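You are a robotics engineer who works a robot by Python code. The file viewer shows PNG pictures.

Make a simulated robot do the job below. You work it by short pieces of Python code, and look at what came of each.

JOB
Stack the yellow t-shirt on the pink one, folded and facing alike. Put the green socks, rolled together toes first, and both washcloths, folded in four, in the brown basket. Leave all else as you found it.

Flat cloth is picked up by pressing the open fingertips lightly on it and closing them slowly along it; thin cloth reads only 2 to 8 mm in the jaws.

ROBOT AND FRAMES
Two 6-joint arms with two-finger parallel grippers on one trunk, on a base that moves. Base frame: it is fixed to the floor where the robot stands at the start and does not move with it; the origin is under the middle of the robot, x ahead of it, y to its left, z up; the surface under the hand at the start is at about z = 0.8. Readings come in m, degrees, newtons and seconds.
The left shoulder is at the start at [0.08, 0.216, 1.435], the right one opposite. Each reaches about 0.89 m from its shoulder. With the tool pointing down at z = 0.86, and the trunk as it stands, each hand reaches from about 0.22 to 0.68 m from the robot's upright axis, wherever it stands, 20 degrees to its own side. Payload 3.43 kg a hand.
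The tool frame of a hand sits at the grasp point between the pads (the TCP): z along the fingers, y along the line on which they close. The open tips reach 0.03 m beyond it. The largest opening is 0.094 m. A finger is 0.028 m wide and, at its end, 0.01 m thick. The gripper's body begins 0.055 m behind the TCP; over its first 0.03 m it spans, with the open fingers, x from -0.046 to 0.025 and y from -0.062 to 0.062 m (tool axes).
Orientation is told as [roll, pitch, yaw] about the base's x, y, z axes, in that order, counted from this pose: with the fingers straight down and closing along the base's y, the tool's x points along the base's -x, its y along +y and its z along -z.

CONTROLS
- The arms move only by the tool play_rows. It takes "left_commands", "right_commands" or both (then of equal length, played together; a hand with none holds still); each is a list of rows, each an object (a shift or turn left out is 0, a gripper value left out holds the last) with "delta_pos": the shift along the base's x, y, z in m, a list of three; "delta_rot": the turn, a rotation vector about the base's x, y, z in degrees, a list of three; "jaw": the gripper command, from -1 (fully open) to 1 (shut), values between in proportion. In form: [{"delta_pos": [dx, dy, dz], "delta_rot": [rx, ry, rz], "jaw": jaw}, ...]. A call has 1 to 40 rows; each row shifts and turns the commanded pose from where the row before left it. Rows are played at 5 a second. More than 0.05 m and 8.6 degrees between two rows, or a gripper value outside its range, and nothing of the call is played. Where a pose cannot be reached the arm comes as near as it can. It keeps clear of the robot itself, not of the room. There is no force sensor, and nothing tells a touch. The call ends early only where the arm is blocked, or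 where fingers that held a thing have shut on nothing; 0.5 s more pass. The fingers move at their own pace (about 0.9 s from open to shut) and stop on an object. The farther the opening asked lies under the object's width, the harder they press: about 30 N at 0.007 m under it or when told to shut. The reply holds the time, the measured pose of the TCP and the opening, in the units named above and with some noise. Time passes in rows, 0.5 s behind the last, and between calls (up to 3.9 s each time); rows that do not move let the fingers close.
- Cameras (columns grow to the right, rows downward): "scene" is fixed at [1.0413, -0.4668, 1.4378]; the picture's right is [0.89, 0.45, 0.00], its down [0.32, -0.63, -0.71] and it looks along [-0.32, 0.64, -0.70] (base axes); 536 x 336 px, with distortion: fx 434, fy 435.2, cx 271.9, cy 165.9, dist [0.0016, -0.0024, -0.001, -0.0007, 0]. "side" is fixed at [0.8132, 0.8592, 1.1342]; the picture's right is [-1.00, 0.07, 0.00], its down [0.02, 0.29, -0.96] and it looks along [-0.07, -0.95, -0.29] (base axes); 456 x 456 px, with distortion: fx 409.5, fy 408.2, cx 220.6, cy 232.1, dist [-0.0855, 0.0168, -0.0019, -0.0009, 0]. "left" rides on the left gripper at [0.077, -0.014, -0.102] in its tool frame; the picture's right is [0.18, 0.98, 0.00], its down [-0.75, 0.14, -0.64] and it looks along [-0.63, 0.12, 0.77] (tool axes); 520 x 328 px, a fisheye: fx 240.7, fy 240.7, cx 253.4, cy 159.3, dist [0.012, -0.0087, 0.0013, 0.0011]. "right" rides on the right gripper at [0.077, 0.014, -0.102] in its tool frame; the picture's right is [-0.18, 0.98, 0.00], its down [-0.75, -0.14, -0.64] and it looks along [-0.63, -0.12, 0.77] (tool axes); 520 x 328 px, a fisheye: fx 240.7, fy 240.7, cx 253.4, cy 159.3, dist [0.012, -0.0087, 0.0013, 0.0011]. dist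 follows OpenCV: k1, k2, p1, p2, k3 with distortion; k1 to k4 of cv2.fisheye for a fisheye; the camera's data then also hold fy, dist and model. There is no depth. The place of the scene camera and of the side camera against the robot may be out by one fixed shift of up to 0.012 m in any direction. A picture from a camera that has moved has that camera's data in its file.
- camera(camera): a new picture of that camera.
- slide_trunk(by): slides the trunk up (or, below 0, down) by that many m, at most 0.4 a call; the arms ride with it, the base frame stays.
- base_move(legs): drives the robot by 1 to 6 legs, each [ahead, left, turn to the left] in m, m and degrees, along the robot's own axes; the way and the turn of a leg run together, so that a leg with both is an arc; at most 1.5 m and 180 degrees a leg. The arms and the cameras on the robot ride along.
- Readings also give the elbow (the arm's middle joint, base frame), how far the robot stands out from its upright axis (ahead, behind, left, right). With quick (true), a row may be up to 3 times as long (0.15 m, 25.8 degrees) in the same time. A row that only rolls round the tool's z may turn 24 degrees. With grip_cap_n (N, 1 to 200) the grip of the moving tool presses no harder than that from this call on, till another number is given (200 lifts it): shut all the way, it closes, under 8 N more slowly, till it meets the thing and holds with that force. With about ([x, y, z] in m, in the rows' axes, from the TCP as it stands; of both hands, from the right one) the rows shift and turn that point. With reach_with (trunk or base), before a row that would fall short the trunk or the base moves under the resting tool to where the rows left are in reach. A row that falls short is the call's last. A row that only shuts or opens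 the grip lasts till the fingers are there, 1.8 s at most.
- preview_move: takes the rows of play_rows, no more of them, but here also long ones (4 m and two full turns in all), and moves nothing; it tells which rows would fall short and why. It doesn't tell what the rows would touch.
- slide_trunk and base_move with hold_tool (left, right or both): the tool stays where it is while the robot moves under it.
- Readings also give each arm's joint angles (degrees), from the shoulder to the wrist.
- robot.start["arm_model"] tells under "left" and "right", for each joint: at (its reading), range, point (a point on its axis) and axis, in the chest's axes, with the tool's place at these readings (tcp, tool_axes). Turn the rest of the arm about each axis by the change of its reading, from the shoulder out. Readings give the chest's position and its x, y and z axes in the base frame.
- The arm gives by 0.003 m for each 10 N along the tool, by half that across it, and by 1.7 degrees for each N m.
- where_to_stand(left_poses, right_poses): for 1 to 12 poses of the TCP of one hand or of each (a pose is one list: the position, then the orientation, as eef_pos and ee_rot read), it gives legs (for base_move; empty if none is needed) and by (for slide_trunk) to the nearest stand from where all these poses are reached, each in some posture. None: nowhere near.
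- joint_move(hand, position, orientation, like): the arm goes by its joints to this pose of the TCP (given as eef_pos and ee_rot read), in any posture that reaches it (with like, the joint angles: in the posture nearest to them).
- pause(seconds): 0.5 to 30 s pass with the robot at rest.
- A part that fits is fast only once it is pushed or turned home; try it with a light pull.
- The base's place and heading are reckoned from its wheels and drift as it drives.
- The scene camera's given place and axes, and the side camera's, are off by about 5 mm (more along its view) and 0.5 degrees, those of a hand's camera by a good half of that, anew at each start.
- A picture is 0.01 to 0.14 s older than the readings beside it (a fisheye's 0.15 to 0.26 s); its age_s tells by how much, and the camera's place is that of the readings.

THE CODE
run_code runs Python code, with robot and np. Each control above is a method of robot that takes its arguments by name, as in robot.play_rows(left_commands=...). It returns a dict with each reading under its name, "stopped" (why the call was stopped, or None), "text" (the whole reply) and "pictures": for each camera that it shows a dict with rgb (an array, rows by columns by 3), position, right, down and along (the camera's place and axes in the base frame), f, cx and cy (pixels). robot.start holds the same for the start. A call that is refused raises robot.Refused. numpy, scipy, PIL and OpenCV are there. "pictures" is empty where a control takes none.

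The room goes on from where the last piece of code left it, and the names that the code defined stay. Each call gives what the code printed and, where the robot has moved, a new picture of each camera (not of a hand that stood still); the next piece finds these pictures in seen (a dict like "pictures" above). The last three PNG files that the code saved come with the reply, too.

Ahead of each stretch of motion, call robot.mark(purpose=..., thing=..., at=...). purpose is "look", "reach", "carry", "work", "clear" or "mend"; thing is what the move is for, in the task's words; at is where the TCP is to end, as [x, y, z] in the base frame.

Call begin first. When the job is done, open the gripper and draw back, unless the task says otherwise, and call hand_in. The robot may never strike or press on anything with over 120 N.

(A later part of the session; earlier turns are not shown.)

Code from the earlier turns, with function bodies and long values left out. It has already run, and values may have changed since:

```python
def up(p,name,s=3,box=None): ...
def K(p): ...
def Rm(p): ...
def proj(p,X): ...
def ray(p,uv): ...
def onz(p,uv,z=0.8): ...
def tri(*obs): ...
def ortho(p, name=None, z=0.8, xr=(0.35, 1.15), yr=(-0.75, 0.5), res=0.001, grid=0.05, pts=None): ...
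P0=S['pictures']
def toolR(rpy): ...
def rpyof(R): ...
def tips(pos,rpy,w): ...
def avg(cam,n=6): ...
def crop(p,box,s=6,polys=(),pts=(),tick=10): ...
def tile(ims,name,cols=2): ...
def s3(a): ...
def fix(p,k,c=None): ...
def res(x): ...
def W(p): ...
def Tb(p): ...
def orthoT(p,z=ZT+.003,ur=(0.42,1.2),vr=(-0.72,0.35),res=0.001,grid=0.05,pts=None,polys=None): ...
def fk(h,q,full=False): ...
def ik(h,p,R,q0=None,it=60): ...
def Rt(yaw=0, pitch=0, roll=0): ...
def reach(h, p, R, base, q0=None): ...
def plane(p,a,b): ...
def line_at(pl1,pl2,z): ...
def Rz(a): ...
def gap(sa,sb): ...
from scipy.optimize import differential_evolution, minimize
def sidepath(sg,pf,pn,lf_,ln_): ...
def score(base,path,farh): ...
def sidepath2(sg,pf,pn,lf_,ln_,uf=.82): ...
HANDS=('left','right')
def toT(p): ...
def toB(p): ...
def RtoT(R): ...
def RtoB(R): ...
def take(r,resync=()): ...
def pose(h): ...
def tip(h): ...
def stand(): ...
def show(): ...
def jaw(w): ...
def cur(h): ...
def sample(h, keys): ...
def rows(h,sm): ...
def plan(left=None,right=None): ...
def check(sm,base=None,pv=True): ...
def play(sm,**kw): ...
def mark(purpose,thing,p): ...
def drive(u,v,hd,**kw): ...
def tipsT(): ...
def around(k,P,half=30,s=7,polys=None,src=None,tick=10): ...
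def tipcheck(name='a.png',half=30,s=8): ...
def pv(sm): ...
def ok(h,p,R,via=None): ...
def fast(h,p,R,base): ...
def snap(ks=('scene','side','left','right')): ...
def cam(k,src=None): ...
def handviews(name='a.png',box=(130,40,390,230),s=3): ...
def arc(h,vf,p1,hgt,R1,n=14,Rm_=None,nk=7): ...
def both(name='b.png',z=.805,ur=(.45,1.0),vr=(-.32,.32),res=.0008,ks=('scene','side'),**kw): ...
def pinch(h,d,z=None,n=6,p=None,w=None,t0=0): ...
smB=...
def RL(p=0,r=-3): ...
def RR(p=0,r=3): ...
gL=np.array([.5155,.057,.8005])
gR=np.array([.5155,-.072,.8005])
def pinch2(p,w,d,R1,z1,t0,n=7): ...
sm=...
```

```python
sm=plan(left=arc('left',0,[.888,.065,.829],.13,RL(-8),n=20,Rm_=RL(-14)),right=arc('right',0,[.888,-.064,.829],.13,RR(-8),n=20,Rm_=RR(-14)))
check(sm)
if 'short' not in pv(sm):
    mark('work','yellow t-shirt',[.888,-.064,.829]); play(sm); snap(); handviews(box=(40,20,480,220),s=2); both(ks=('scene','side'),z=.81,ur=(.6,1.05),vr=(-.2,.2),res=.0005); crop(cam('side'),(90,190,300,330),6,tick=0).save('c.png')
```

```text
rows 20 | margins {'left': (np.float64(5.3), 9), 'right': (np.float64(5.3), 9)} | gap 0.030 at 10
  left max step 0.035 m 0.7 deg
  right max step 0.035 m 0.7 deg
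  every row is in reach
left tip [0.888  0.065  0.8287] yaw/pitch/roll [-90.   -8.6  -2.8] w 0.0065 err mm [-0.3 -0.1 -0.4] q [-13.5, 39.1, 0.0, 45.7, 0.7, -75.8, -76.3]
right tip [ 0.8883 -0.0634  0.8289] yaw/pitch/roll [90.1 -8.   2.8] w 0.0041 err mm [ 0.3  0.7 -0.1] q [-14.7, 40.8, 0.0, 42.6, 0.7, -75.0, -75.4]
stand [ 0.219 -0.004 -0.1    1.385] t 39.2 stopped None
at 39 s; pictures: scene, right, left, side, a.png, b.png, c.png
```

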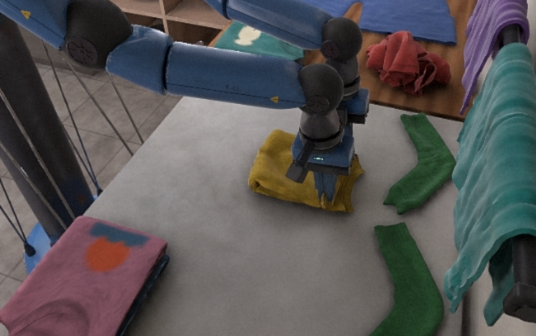

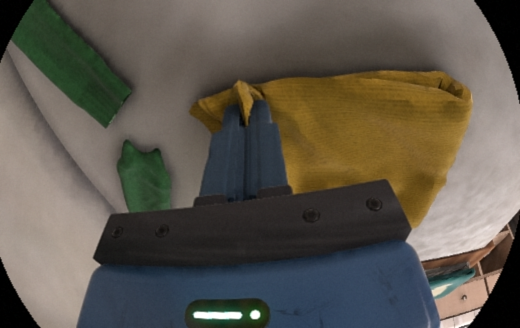

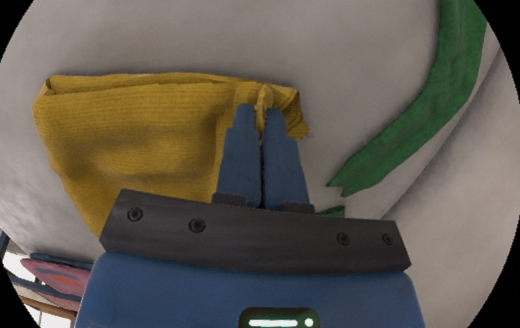

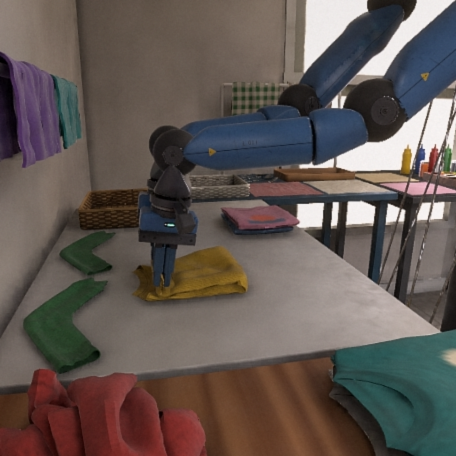

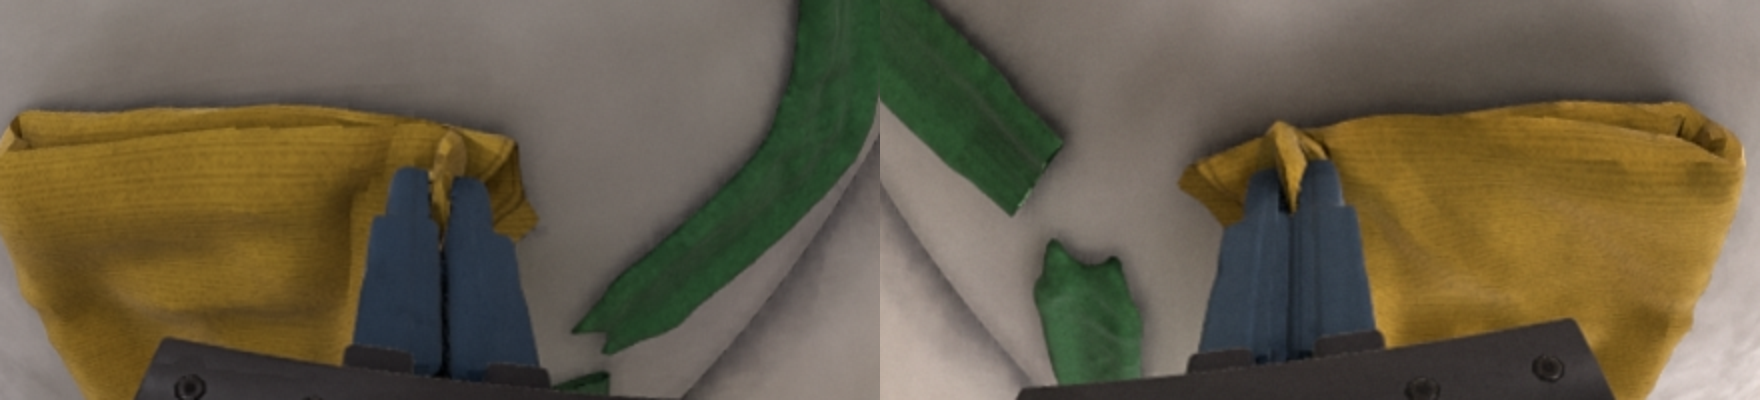

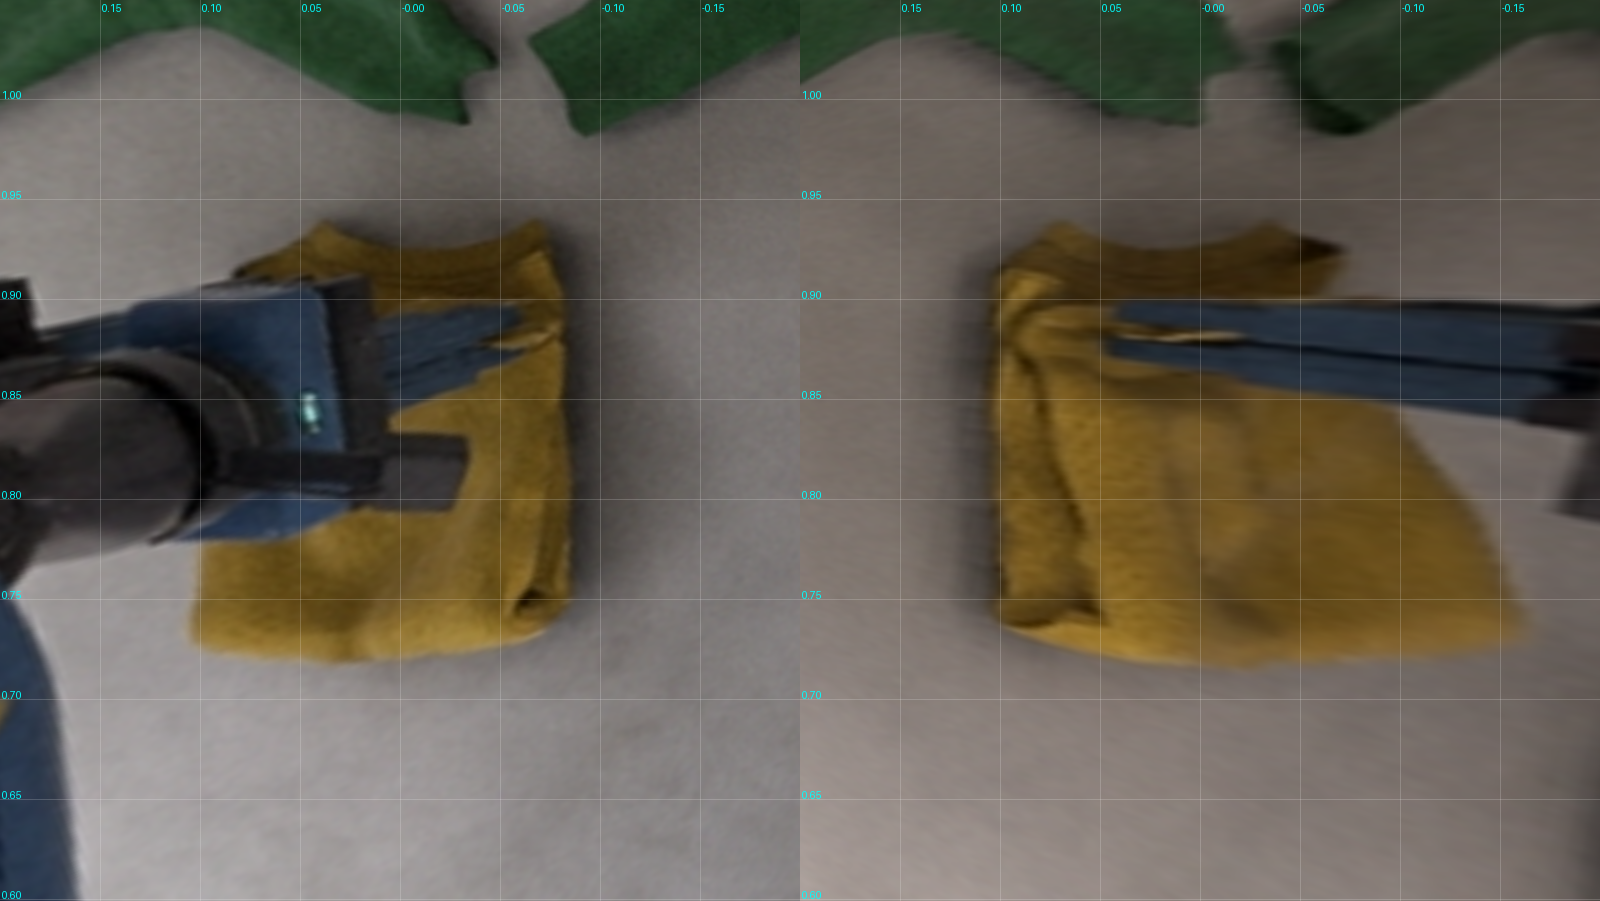

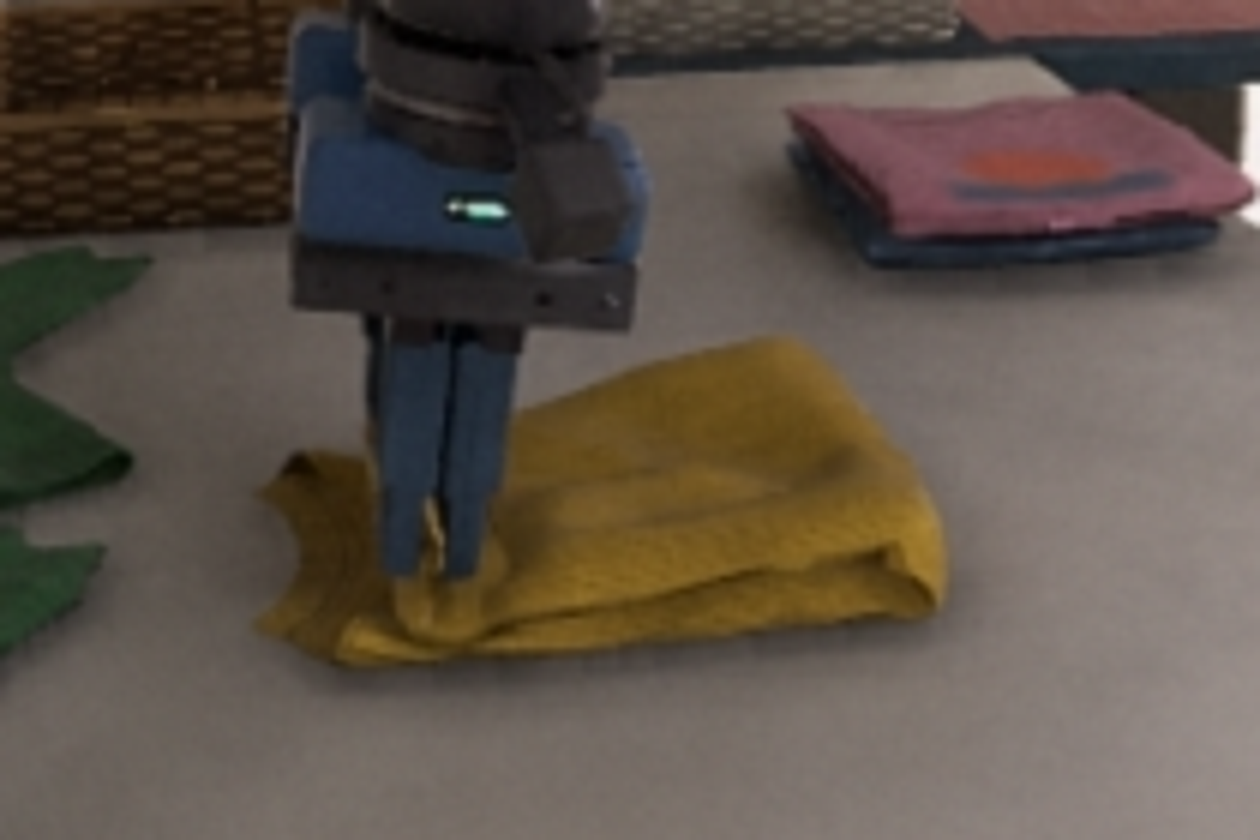

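```python
def rel(v,Rf): return [(2,[.891,v,.827],Rf(-11),.024),(4,[.907,v,.825],Rf(-16),.028),(8,[.946,v,.826],Rf(-25),.028),(11,[.925,v,.88],Rf(-22),.04),(15,[.80,v,.90],Rf(-12),.06)]
sm=plan(left=rel(.065,RL),right=rel(-.064,RR)); check(sm)
if 'short' not in pv(sm):
    mark('clear','yellow t-shirt',[.80,-.064,.90]); play(sm); snap(); handviews(box=(40,20,480,220),s=2); both(ks=('scene','side','left','right'),z=.815,ur=(.65,1.0),vr=(-.2,.2),res=.0005); crop(cam('side'),(90,190,300,330),6,tick=0).save('c.png')
```

```text
rows 15 | margins {'left': (np.float64(10.2), 7), 'right': (np.float64(8.9), 7)} | gap 0.029 at 8
  left max step 0.042 m 2.5 deg
  right max step 0.042 m 2.5 deg
  every row is in reach
left tip [0.7989 0.0648 0.9002] yaw/pitch/roll [-90.1 -12.3  -3.1] w 0.0602 err mm [-1.3 -0.1  0.2] q [-16.4, 20.0, 0.0, 89.8, -0.5, -97.2, -73.4]
right tip [ 0.799  -0.0638  0.9005] yaw/pitch/roll [ 90.1 -11.9   2.9] w 0.0602 err mm [-1.   0.3  0.5] q [-17.9, 20.9, 0.0, 88.6, -0.9, -97.2, -72.3]
stand [ 0.218 -0.004 -0.1    1.385] t 47.3 stopped None
at 47 s; pictures: scene, right, left, side, a.png, b.png, c.png
```

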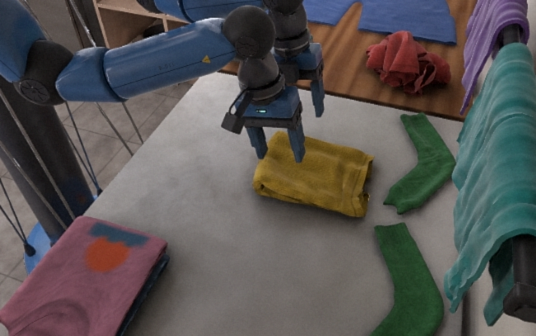

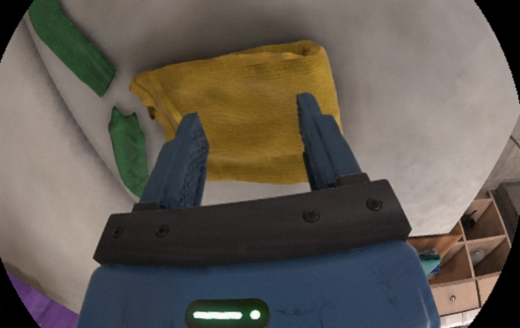

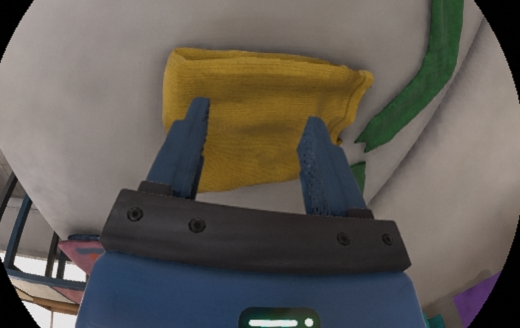

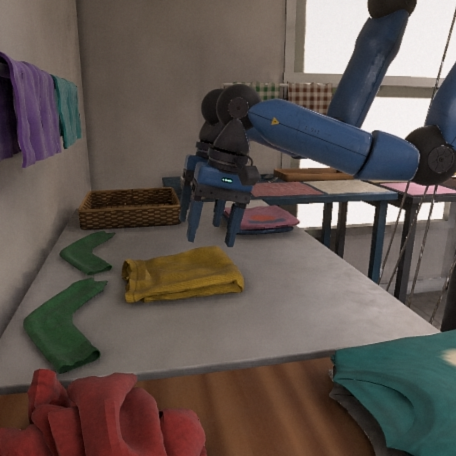

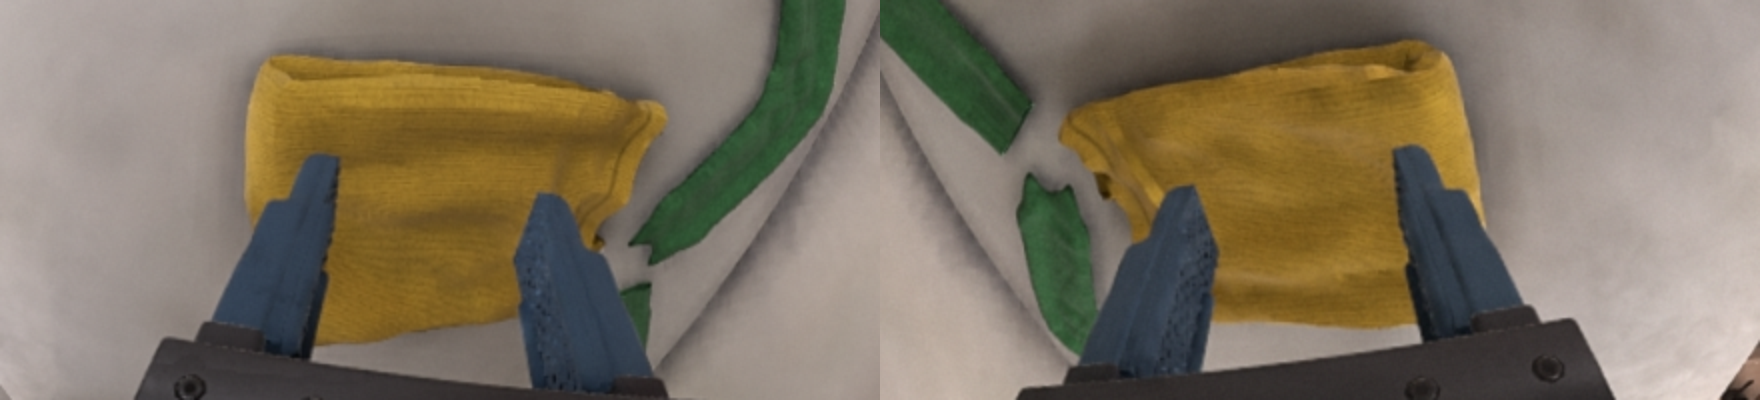

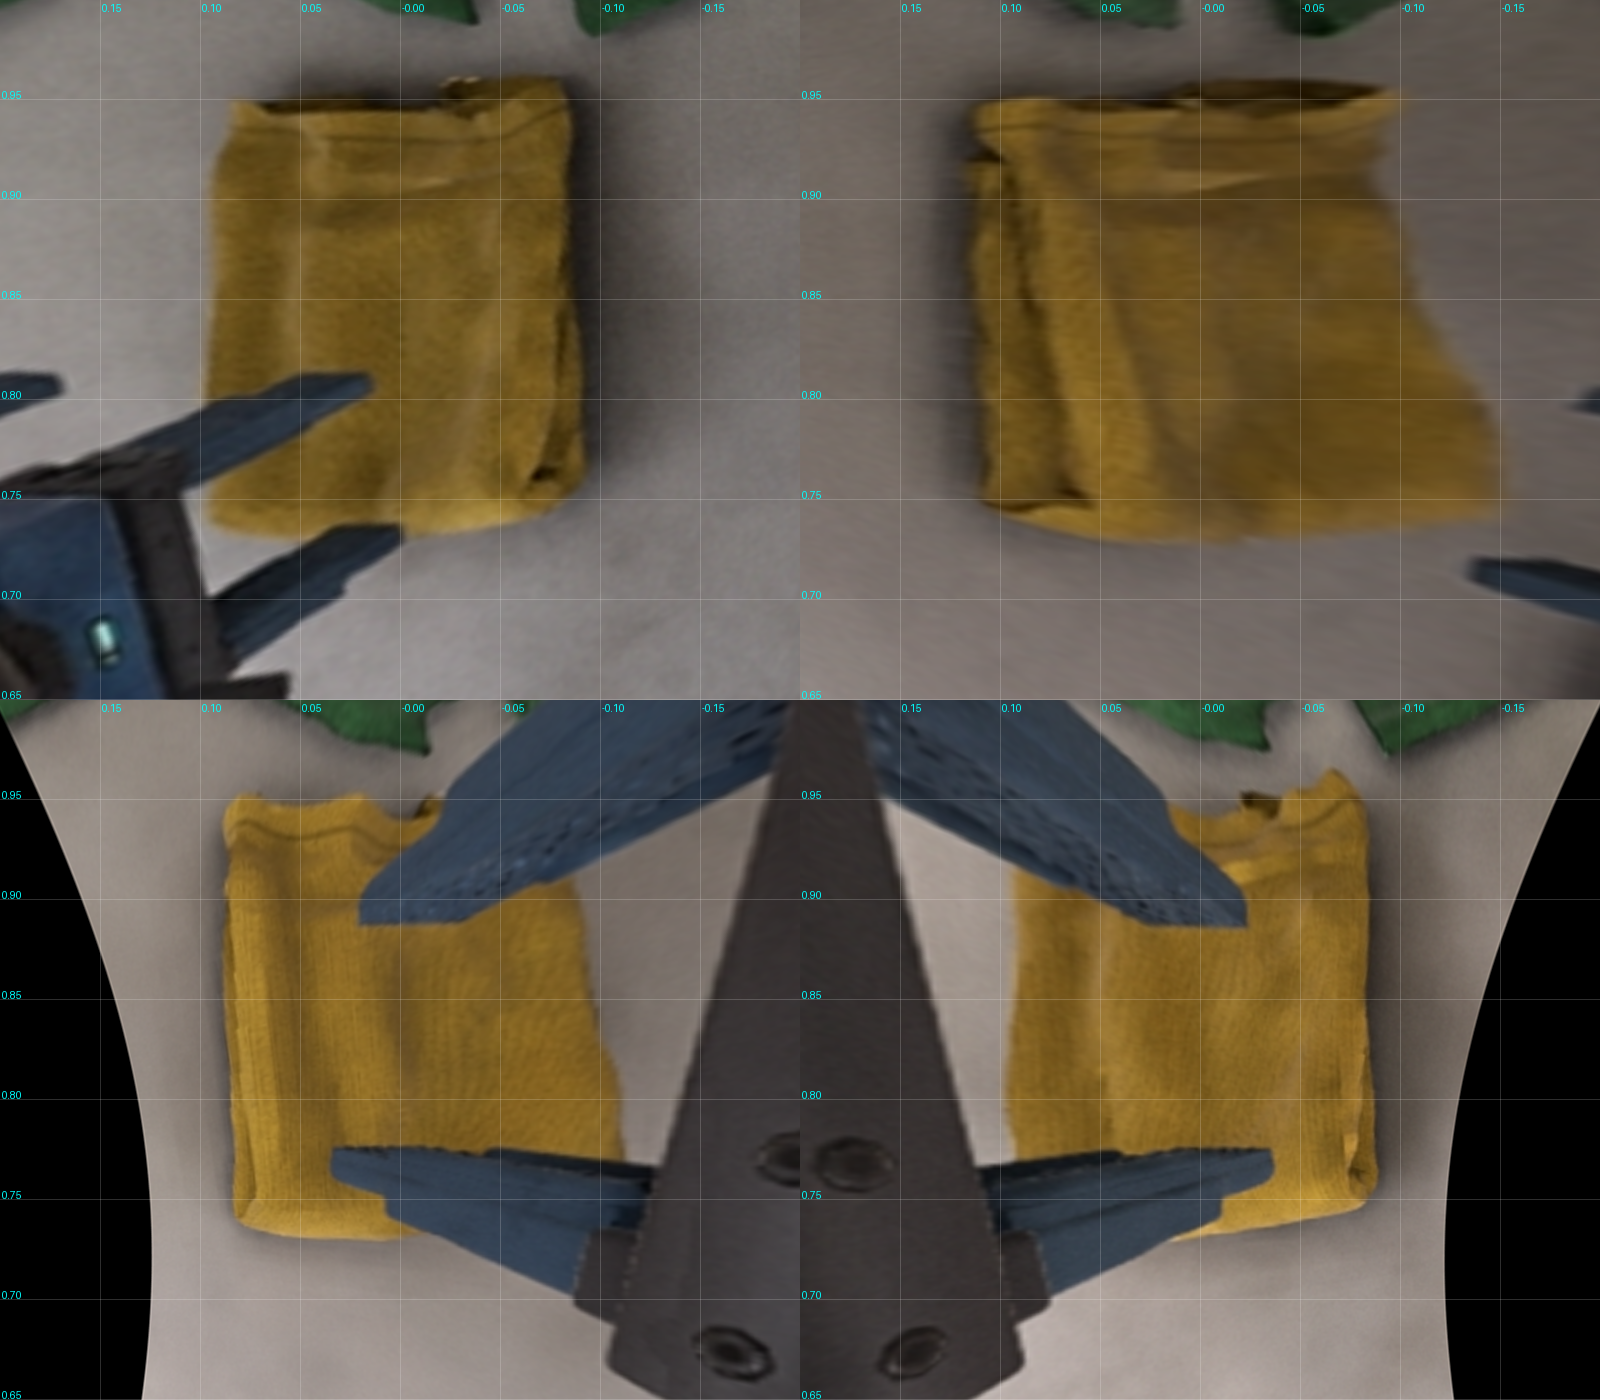

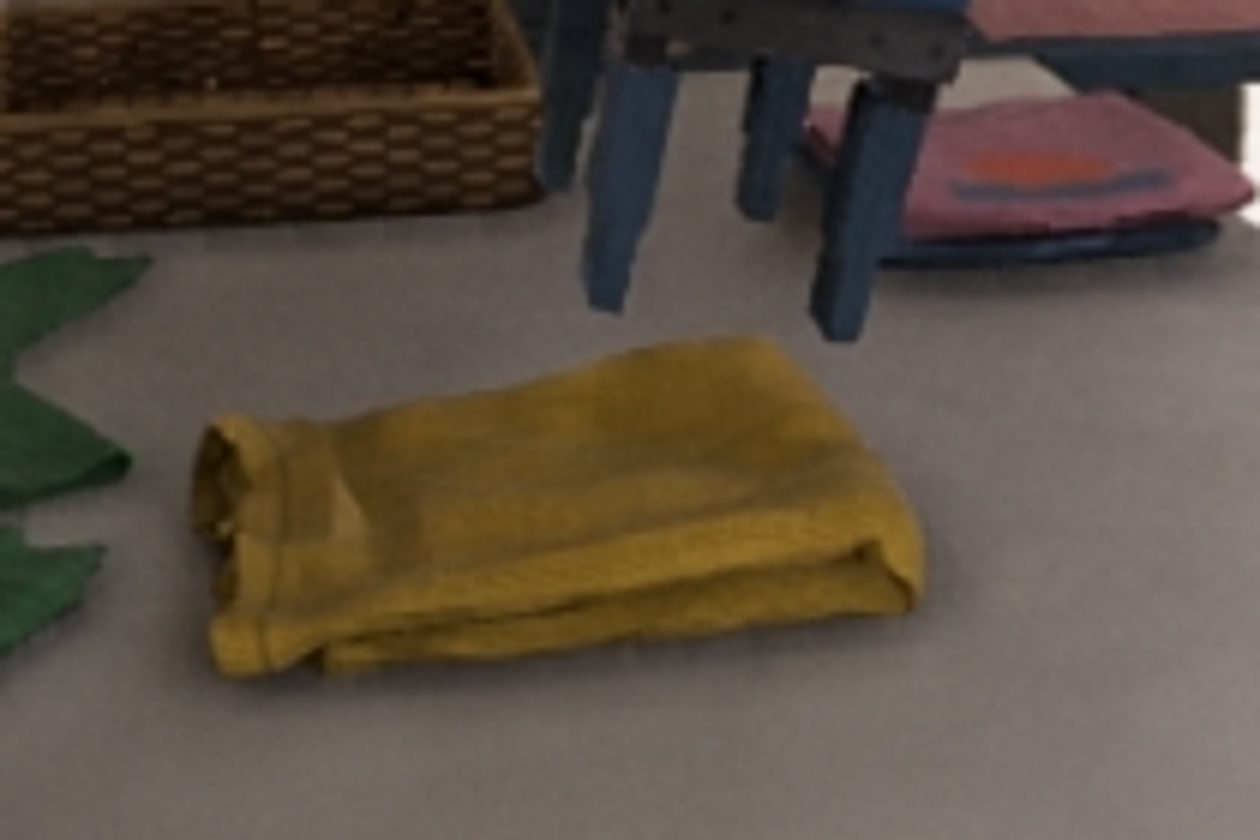

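```python
sd=cam('side',P0)
for z in (.74,.78,.8): print(z,[Tb(onz(sd,uv,z)).round(2).tolist() for uv in ((163,177),(397,193),(270,196))])
def laypath(r0,r1,sp):
    out=[]
    for t,v,z in ((0,-.43,1.06),(.3,-.39,1.0),(.65,-.32,.92),(1,-.266,.857),(1,-.22,.87)):
        r=r0+(r1-r0)*t
        Rl=Rt(0,-sp,r); Rr=Rt(180,sp,r)
        out.append((np.array([.52,v,z])-.03*Rl[:,2],Rl,np.array([.646,v,z])-.03*Rr[:,2],Rr))
    return out
def sc2(base,path):
    m=99;g=9
    for pl,Rl,pr,Rr in path:
        a=fast('left',pl,Rl,base); b=fast('right',pr,Rr,base); m=min(m,a[0],b[0]); g=min(g,gap(a[1],b[1]))
    return m,g
for r0,r1,sp in ((-15,-30,4),(-30,-30,4),(-25,-40,4),(-10,-15,4),(-30,-30,8)):
    path=laypath(r0,r1,sp)
    o2=differential_evolution(lambda x:-min(sc2(x,path)[0]/200,sc2(x,path)[1]),[(0,.28),(-.38,-.1),(-10,70),(1.35,1.505)],popsize=7,maxiter=22,seed=1,polish=False)
    print(r0,r1,sp,o2.x.round(3),np.round(sc2(o2.x,path),3))
    for pl,Rl,pr,Rr in path:
        a=fast('left',pl,Rl,o2.x); b=fast('right',pr,Rr,o2.x); print('    ',np.round(a[2],1),np.round(b[2],1),round(gap(a[1],b[1]),3))
```

```text
0.74 [[0.78, -1.64, 0.74], [-0.29, -0.95, 0.74], [0.34, -1.0, 0.74]]
0.78 [[0.8, -1.4, 0.78], [-0.17, -0.78, 0.78], [0.4, -0.82, 0.78]]
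0.8 [[0.8, -1.27, 0.8], [-0.1, -0.69, 0.8], [0.43, -0.73, 0.8]]
-15 -30 4 [ 0.186 -0.299  1.184  1.499] [-13.447  -0.068]
     [-51.    8.3 114.4 108.5   0.4] [ 18.9  14.3 106.2 128.4   0.5] -0.068
     [-44.7  -1.8 113.9  95.4   0.4] [ 26.   14.6  93.4 119.6   0.5] -0.045
     [-31.2 -12.1 108.   79.9   0.5] [ 35.4  22.3  66.2 106.3   0.6] -0.008
     [-16.6 -15.   97.3  71.6   0.5] [41.7 43.9 14.4 83.   0.7] 0.026
     [ -6.1 -16.8 101.   78.6   0.5] [45.1 46.3 14.4 86.2  0.7] 0.029
-30 -30 4 [ 0.086 -0.368 32.703  1.504] [-12.953  -0.066]
     [-52.6  24.8  85.   94.    0.6] [ -6.4  15.7  98.7 128.    0.5] -0.066
     [-48.1  21.2  79.6  88.    0.6] [ -1.9  16.7  86.3 120.1   0.5] -0.04
     [-39.9  19.4  67.9  80.1   0.6] [  5.   24.5  60.  106.1   0.6] -0.005
     [-33.3  22.4  51.6  71.9   0.6] [ 9.6 43.4 14.4 82.4  0.7] 0.026
     [-27.7  21.6  55.2  77.2   0.6] [13.1 45.8 14.4 85.6  0.7] 0.029
-25 -40 4 [ 0.138 -0.121 23.435  1.446] [-15.66   -0.078]
     [-72.7  41.6  68.1  87.8   0.6] [-30.2  10.4 119.7 126.7   0.4] -0.049
     [-68.7  31.7  73.3  80.8   0.6] [-21.4   4.9 112.9 118.9   0.4] -0.078
     [-61.3  20.2  75.3  71.1   0.6] [ -8.    3.8  97.4 112.    0.5] -0.076
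     [-54.   14.6  69.7  62.6   0.6] [  1.8   8.4  78.  106.8   0.6] -0.034
     [-48.5  10.4  77.8  69.    0.6] [  7.4  11.8  76.  111.    0.6] -0.024
-10 -15 4 [ 0.184 -0.346 -3.593  1.499] [-11.356  -0.054]
     [-44.6   3.3 121.5 114.6   0.4] [ 26.8  19.  100.  126.4   0.5] -0.054
     [-38.9  -5.6 119.4 103.    0.4] [ 32.   19.3  88.2 116.2   0.5] -0.035
     [-26.3 -15.1 113.2  88.    0.4] [ 39.6  26.2  62.9 100.    0.6] -0.008
     [-13.4 -18.1 103.9  77.7   0.5] [44.8 46.  14.4 73.7  0.7] 0.022
     [ -2.3 -19.9 107.6  82.3   0.5] [48.2 48.4 14.4 76.4  0.7] 0.025
-30 -30 8 [ 0.132 -0.103 18.906  1.455] [-13.469  -0.069]
     [-70.5  37.7  71.6  80.6   0.6] [-23.6  13.5 111.1 124.6   0.4] -0.042
     [-67.8  30.3  73.6  75.8   0.6] [-17.9   9.6 104.7 119.2   0.5] -0.069
     [-62.3  20.6  74.7  68.9   0.6] [ -8.1   8.4  91.7 112.1   0.5] -0.069
     [-57.3  15.3  71.   62.    0.6] [ -0.8  11.1  76.8 104.8   0.6] -0.037
     [-52.3  10.3  80.3  67.6   0.6] [  4.9  13.7  75.7 108.5   0.6] -0.026
at 47 s; pictures: none, as the robot has not moved
```

```python
b=stand()[:3]+(1.5,)
for p,R in (([.775,.003,.92],Rt(-90,-12)),([.80,.0,1.05],Rt(-90,-20)),([.76,-.2,1.075],Rt(-55,-14,0)),([.66,-.38,1.075],Rt(-15,-12,-12)),([.583,-.44,1.05],Rt(0,-6,-20)),([.583,-.39,1.0],Rt(0,-3,-25)),([.583,-.32,.92],Rt(0,0,-32)),([.583,-.266,.857],Rt(0,0,-40)),([.583,-.21,.88],Rt(0,0,-40))):
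    a=fast('right',np.array(p)-.03*R[:,2],R,b); print(p,round(a[0],1),np.round(a[2],1))
g=np.array([.753,.003,.8055])
sm=plan(right=[(4,[.785,-.05,.895],Rt(25,-10,2),.055),(10,g+[.003,0,.06],Rt(-90,-10),.05)],left=[(5,[.74,.2,.92],Rt(-60,-10,0),.06),(10,[.70,.26,.93],Rt(-40,-10,0),.06)])
check(sm,pv=False); print(robot.preview_move(**{h+'_commands':rows(h,sm[h])[0] for h in sm})['text'])
tile([orthoT(cam('scene'),z=.812,ur=(.68,.85),vr=(-.12,.12),res=.0004,grid=.02),orthoT(cam('side'),z=.812,ur=(.68,.85),vr=(-.12,.12),res=.0004,grid=.02)],'a.png')
```

```text
[0.775, 0.003, 0.92] 29.4 [27.6 21.  71.1 81.5  0.6]
[0.8, 0.0, 1.05] 19.4 [27.6 22.  91.5 95.6  0.5]
[0.76, -0.2, 1.075] 5.1 [  3.   13.7 110.1 109.9   0.5]
[0.66, -0.38, 1.075] 4.0 [-19.5   3.  123.6 111.    0.4]
[0.583, -0.44, 1.05] 9.3 [-28.1  -4.9 126.3 105.7   0.4]
[0.583, -0.39, 1.0] 15.3 [-14.4 -10.3 120.7  99.7   0.4]
[0.583, -0.32, 0.92] 19.5 [  5.  -11.  104.4  95.5   0.5]
[0.583, -0.266, 0.857] 21.2 [20.3 -5.8 84.4 93.8  0.6]
[0.583, -0.21, 0.88] 12.4 [ 29.5  -3.1  85.9 102.6   0.5]
rows 10 | margins {'left': (np.float64(3.6), 10), 'right': (np.float64(16.3), 4)} | gap 0.060 at 1
  left max step 0.036 m 5.9 deg
  right max step 0.015 m 19.1 deg
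every row is in reach
at 47 s; pictures: scene, side, a.png
```

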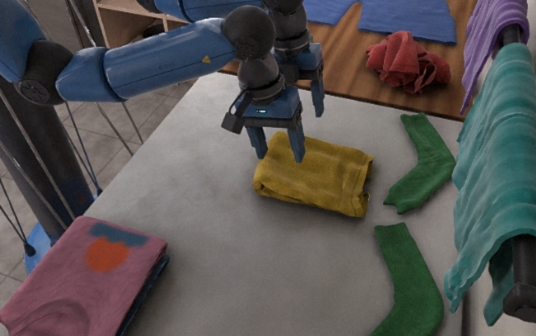

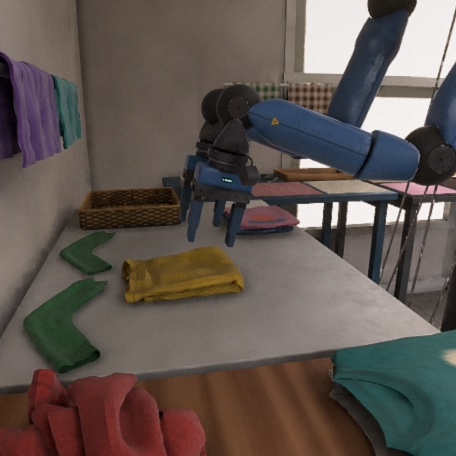

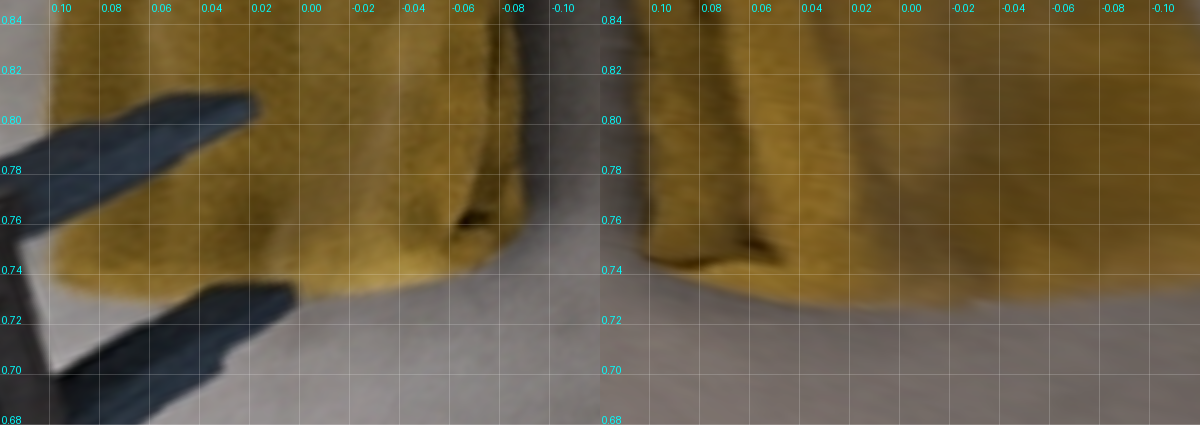

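```python
g=np.array([.752,0.0,.8062]); Rg=Rt(-90,-12)
sm=plan(right=[(4,[.785,-.05,.895],Rt(25,-10,2),.055),(10,g+[0,0,.06],Rg,.05),(13,g+[0,0,.02],Rg,.05),(16,g,Rg,.05)]+pinch2(g,.05,[.017,0,0],None,.808,16,n=8),
        left=[(5,[.75,.19,.91],Rt(-60,-14,0),.06),(10,[.74,.25,.91],Rt(-40,-14,0),.06)])
check(sm)
if 'short' not in pv(sm):
    mark('reach','yellow t-shirt',g+[.017,0,0]); play(sm,quick=True); snap(); handviews(box=(60,0,460,220),s=2)
    tile([crop(cam('scene'),(220,110,400,230),6,tick=0),crop(cam('side'),(100,210,280,330),6,tick=0)],'c.png',1)
```

```text
rows 26 | margins {'left': (np.float64(12.7), 10), 'right': (np.float64(16.3), 4)} | gap 0.057 at 1
  left max step 0.033 m 5.9 deg
  right max step 0.016 m 19.1 deg
  every row is in reach
left tip [0.7396 0.2502 0.9095] yaw/pitch/roll [-40.2 -14.2   0. ] w 0.0602 err mm [-0.5  0.2 -0.5] q [5.9, 7.5, 0.0, 108.7, 1.4, -102.1, -45.6]
right tip [0.7683 0.0012 0.8098] yaw/pitch/roll [-89.6 -11.9   0.2] w 0.0082 err mm [-0.6  1.1  1.9] q [-27.7, 19.7, 0.0, 74.0, -5.4, -83.1, 117.3]
stand [ 0.218 -0.004 -0.1    1.385] t 53.3 stopped None
at 53 s; pictures: scene, right, left, side, a.png, c.png
```

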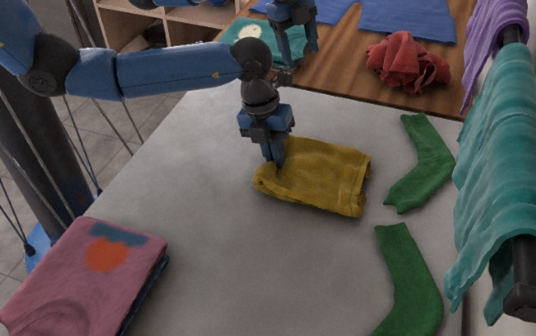

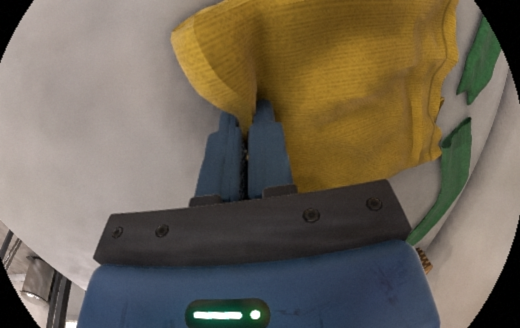

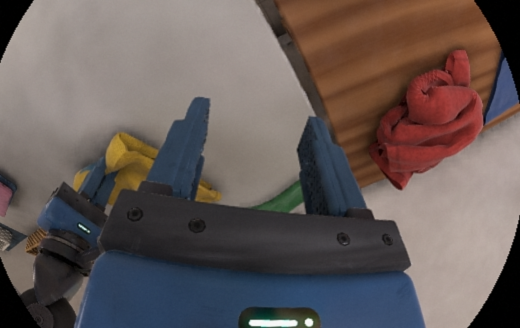

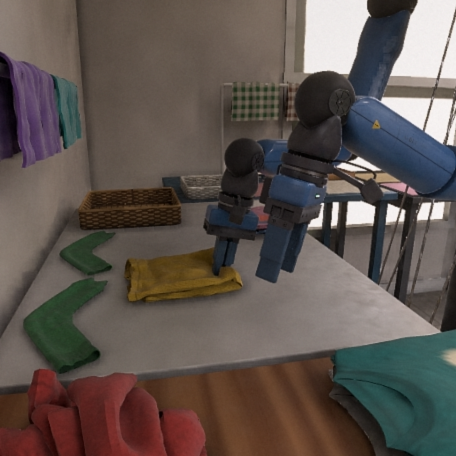

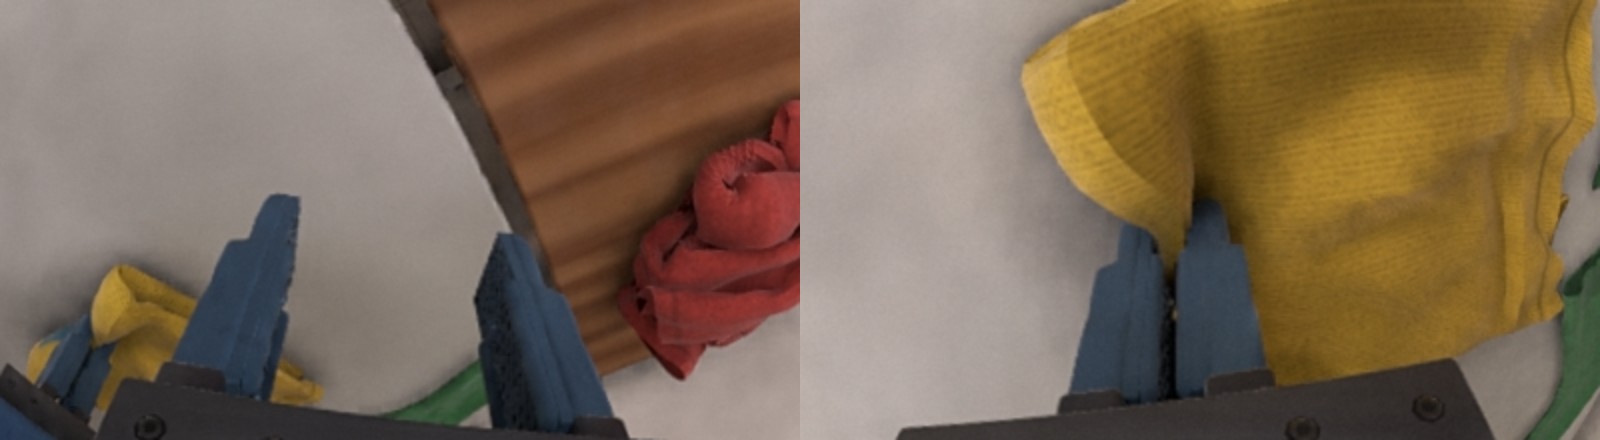

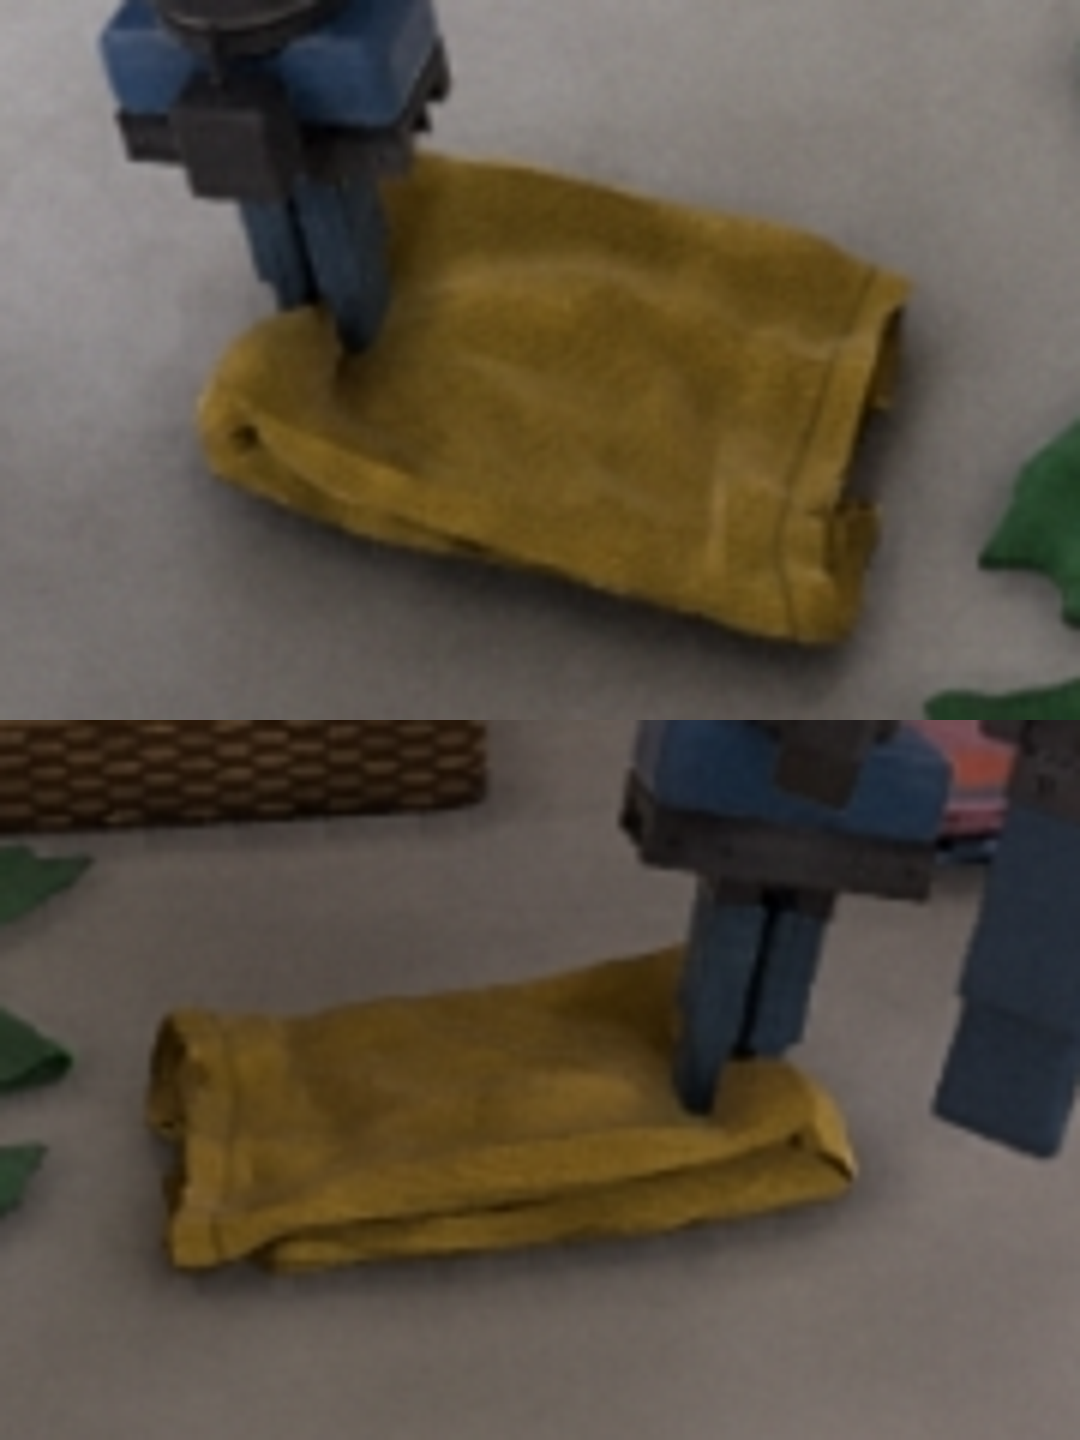

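```python
mark('carry','yellow t-shirt',[.583,-.266,.857])
take(robot.slide_trunk(by=0.115),HANDS); show()
snap(); handviews(box=(0,0,520,260),s=2)
tile([crop(cam('scene'),(200,70,400,230),5,tick=0),crop(cam('side'),(100,170,300,330),5,tick=0)],'c.png',1)
```

```text
left tip [0.7407 0.2507 1.0233] yaw/pitch/roll [-40.2 -14.1   0.1] w 0.0602 err mm [0. 0. 0.] q [6.0, 7.5, 0.0, 108.5, 1.4, -101.9, -45.6]
right tip [7.694e-01 4.000e-04 9.217e-01] yaw/pitch/roll [-89.6 -11.8   0.2] w 0.0078 err mm [0. 0. 0.] q [-27.6, 19.8, 0.0, 73.4, -5.3, -82.6, 117.2]
stand [ 0.219 -0.004 -0.1    1.5  ] t 55.4 stopped None
at 55 s; pictures: scene, right, left, side, c.png
```

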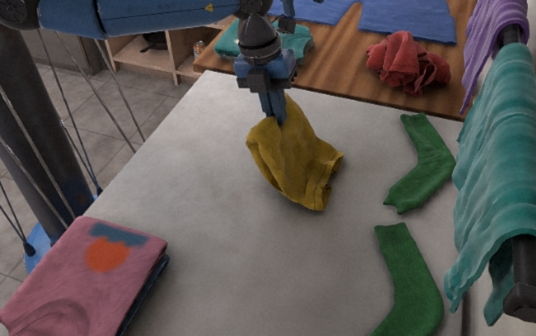

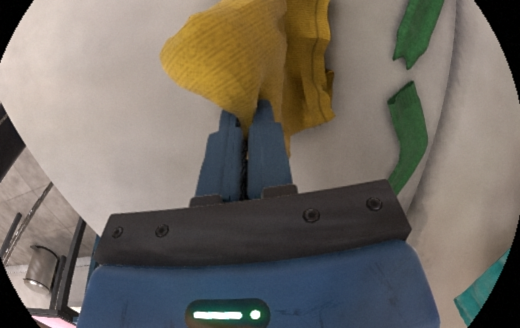

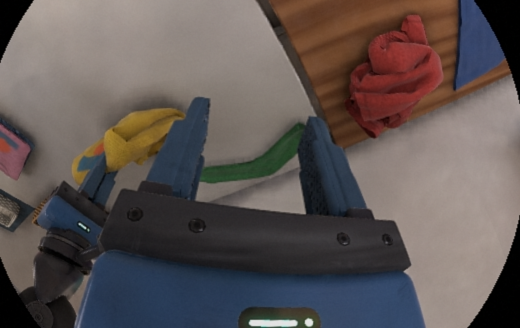

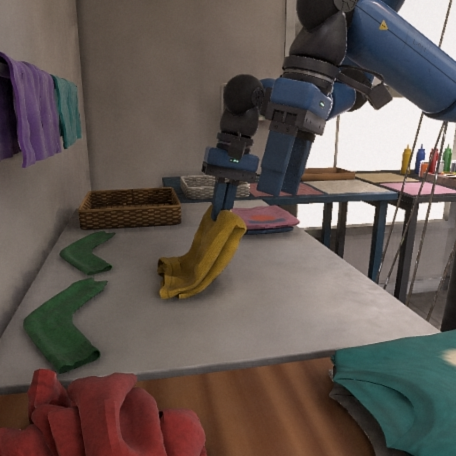

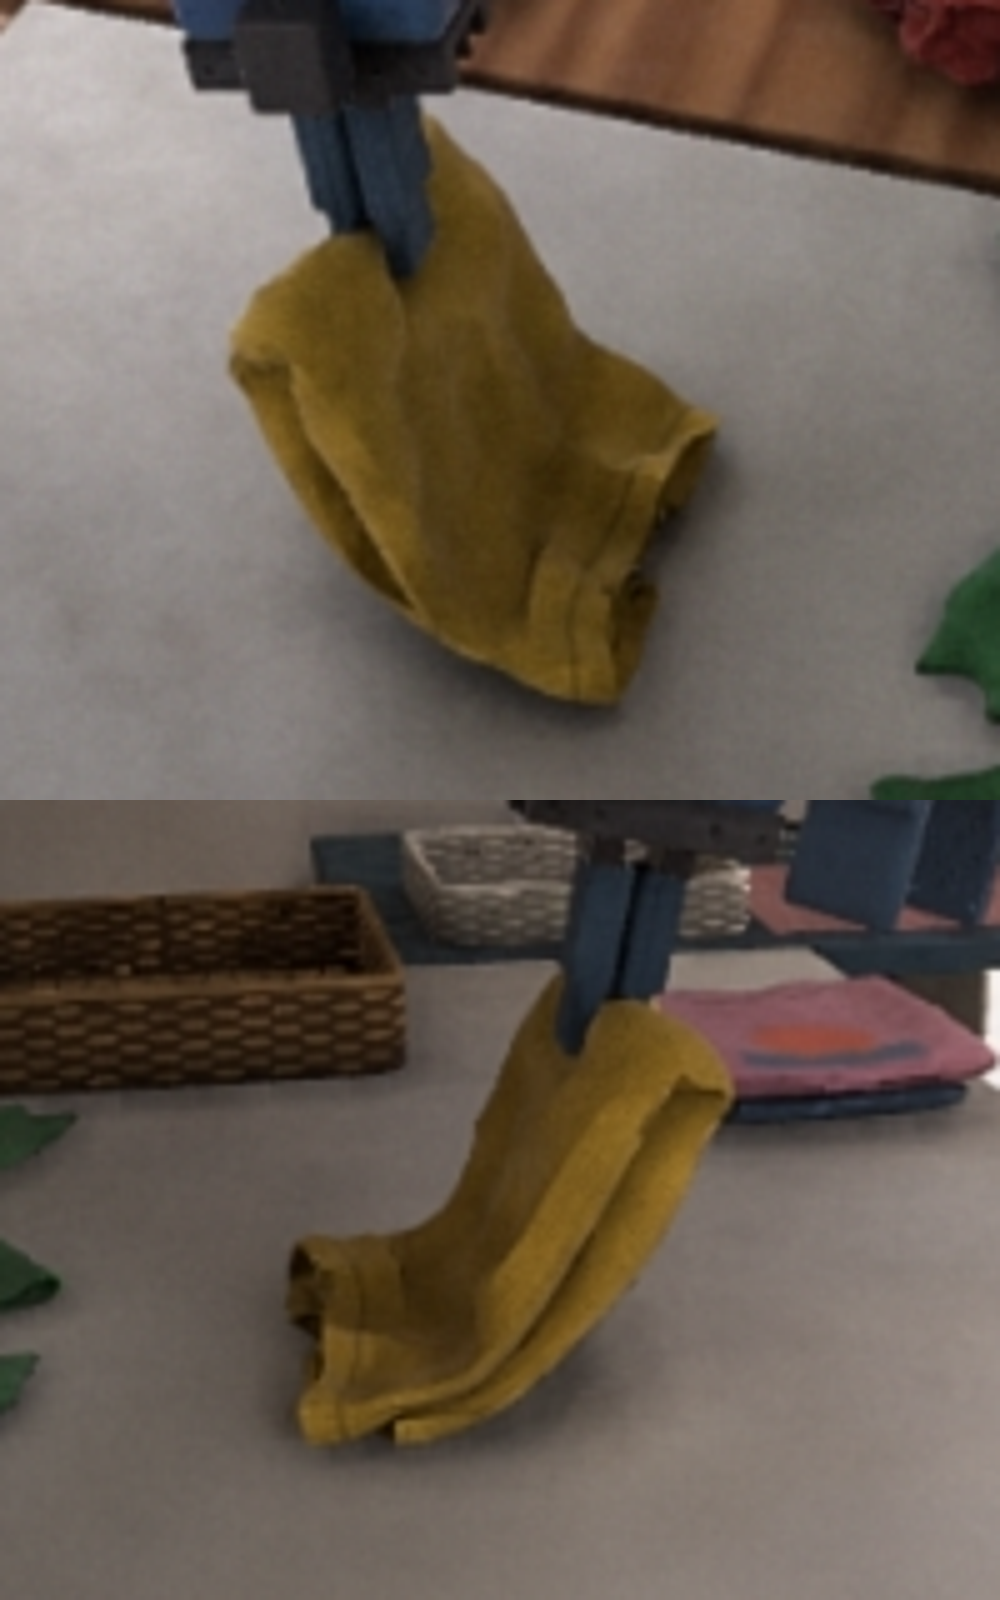

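```python
sm=plan(right=[(6,[.795,0,1.035],Rt(-90,-14),None),(12,[.765,-.16,1.07],Rt(-60,-14,0),None),(18,[.665,-.35,1.07],Rt(-22,-12,-10),None),(24,[.585,-.43,1.06],Rt(0,-5,-20),None)])
check(sm)
if 'short' not in pv(sm):
    play(sm); snap()
    tile([crop(cam('scene'),(0,76,260,336),3,tick=20),crop(cam('side'),(200,110,330,240),6,tick=10),crop(cam('right'),(0,0,520,260),2,tick=0).resize((780,390)),crop(cam('left'),(0,68,260,328),3,tick=0)],'c.png',2)
```

```text
rows 24 | margins {'right': (np.float64(2.3), 16)} | gap 0.091 at 3
  right max step 0.040 m 6.9 deg
  every row is in reach
left tip [0.7403 0.2505 1.0242] yaw/pitch/roll [-40.2 -14.1   0.1] w 0.0602 err mm [-0.4 -0.1  0.9] q [6.0, 7.6, 0.0, 108.5, 1.4, -102.0, -45.6]
right tip [ 0.584  -0.4295  1.0611] yaw/pitch/roll [ -0.2  -4.9 -19.5] w 0.0068 err mm [-1.   0.3  1.2] q [26.1, -4.0, 0.0, 127.8, -16.1, -109.6, -34.2]
stand [ 0.218 -0.005 -0.1    1.5  ] t 60.8 stopped None
at 61 s; pictures: scene, right, side, c.png
```

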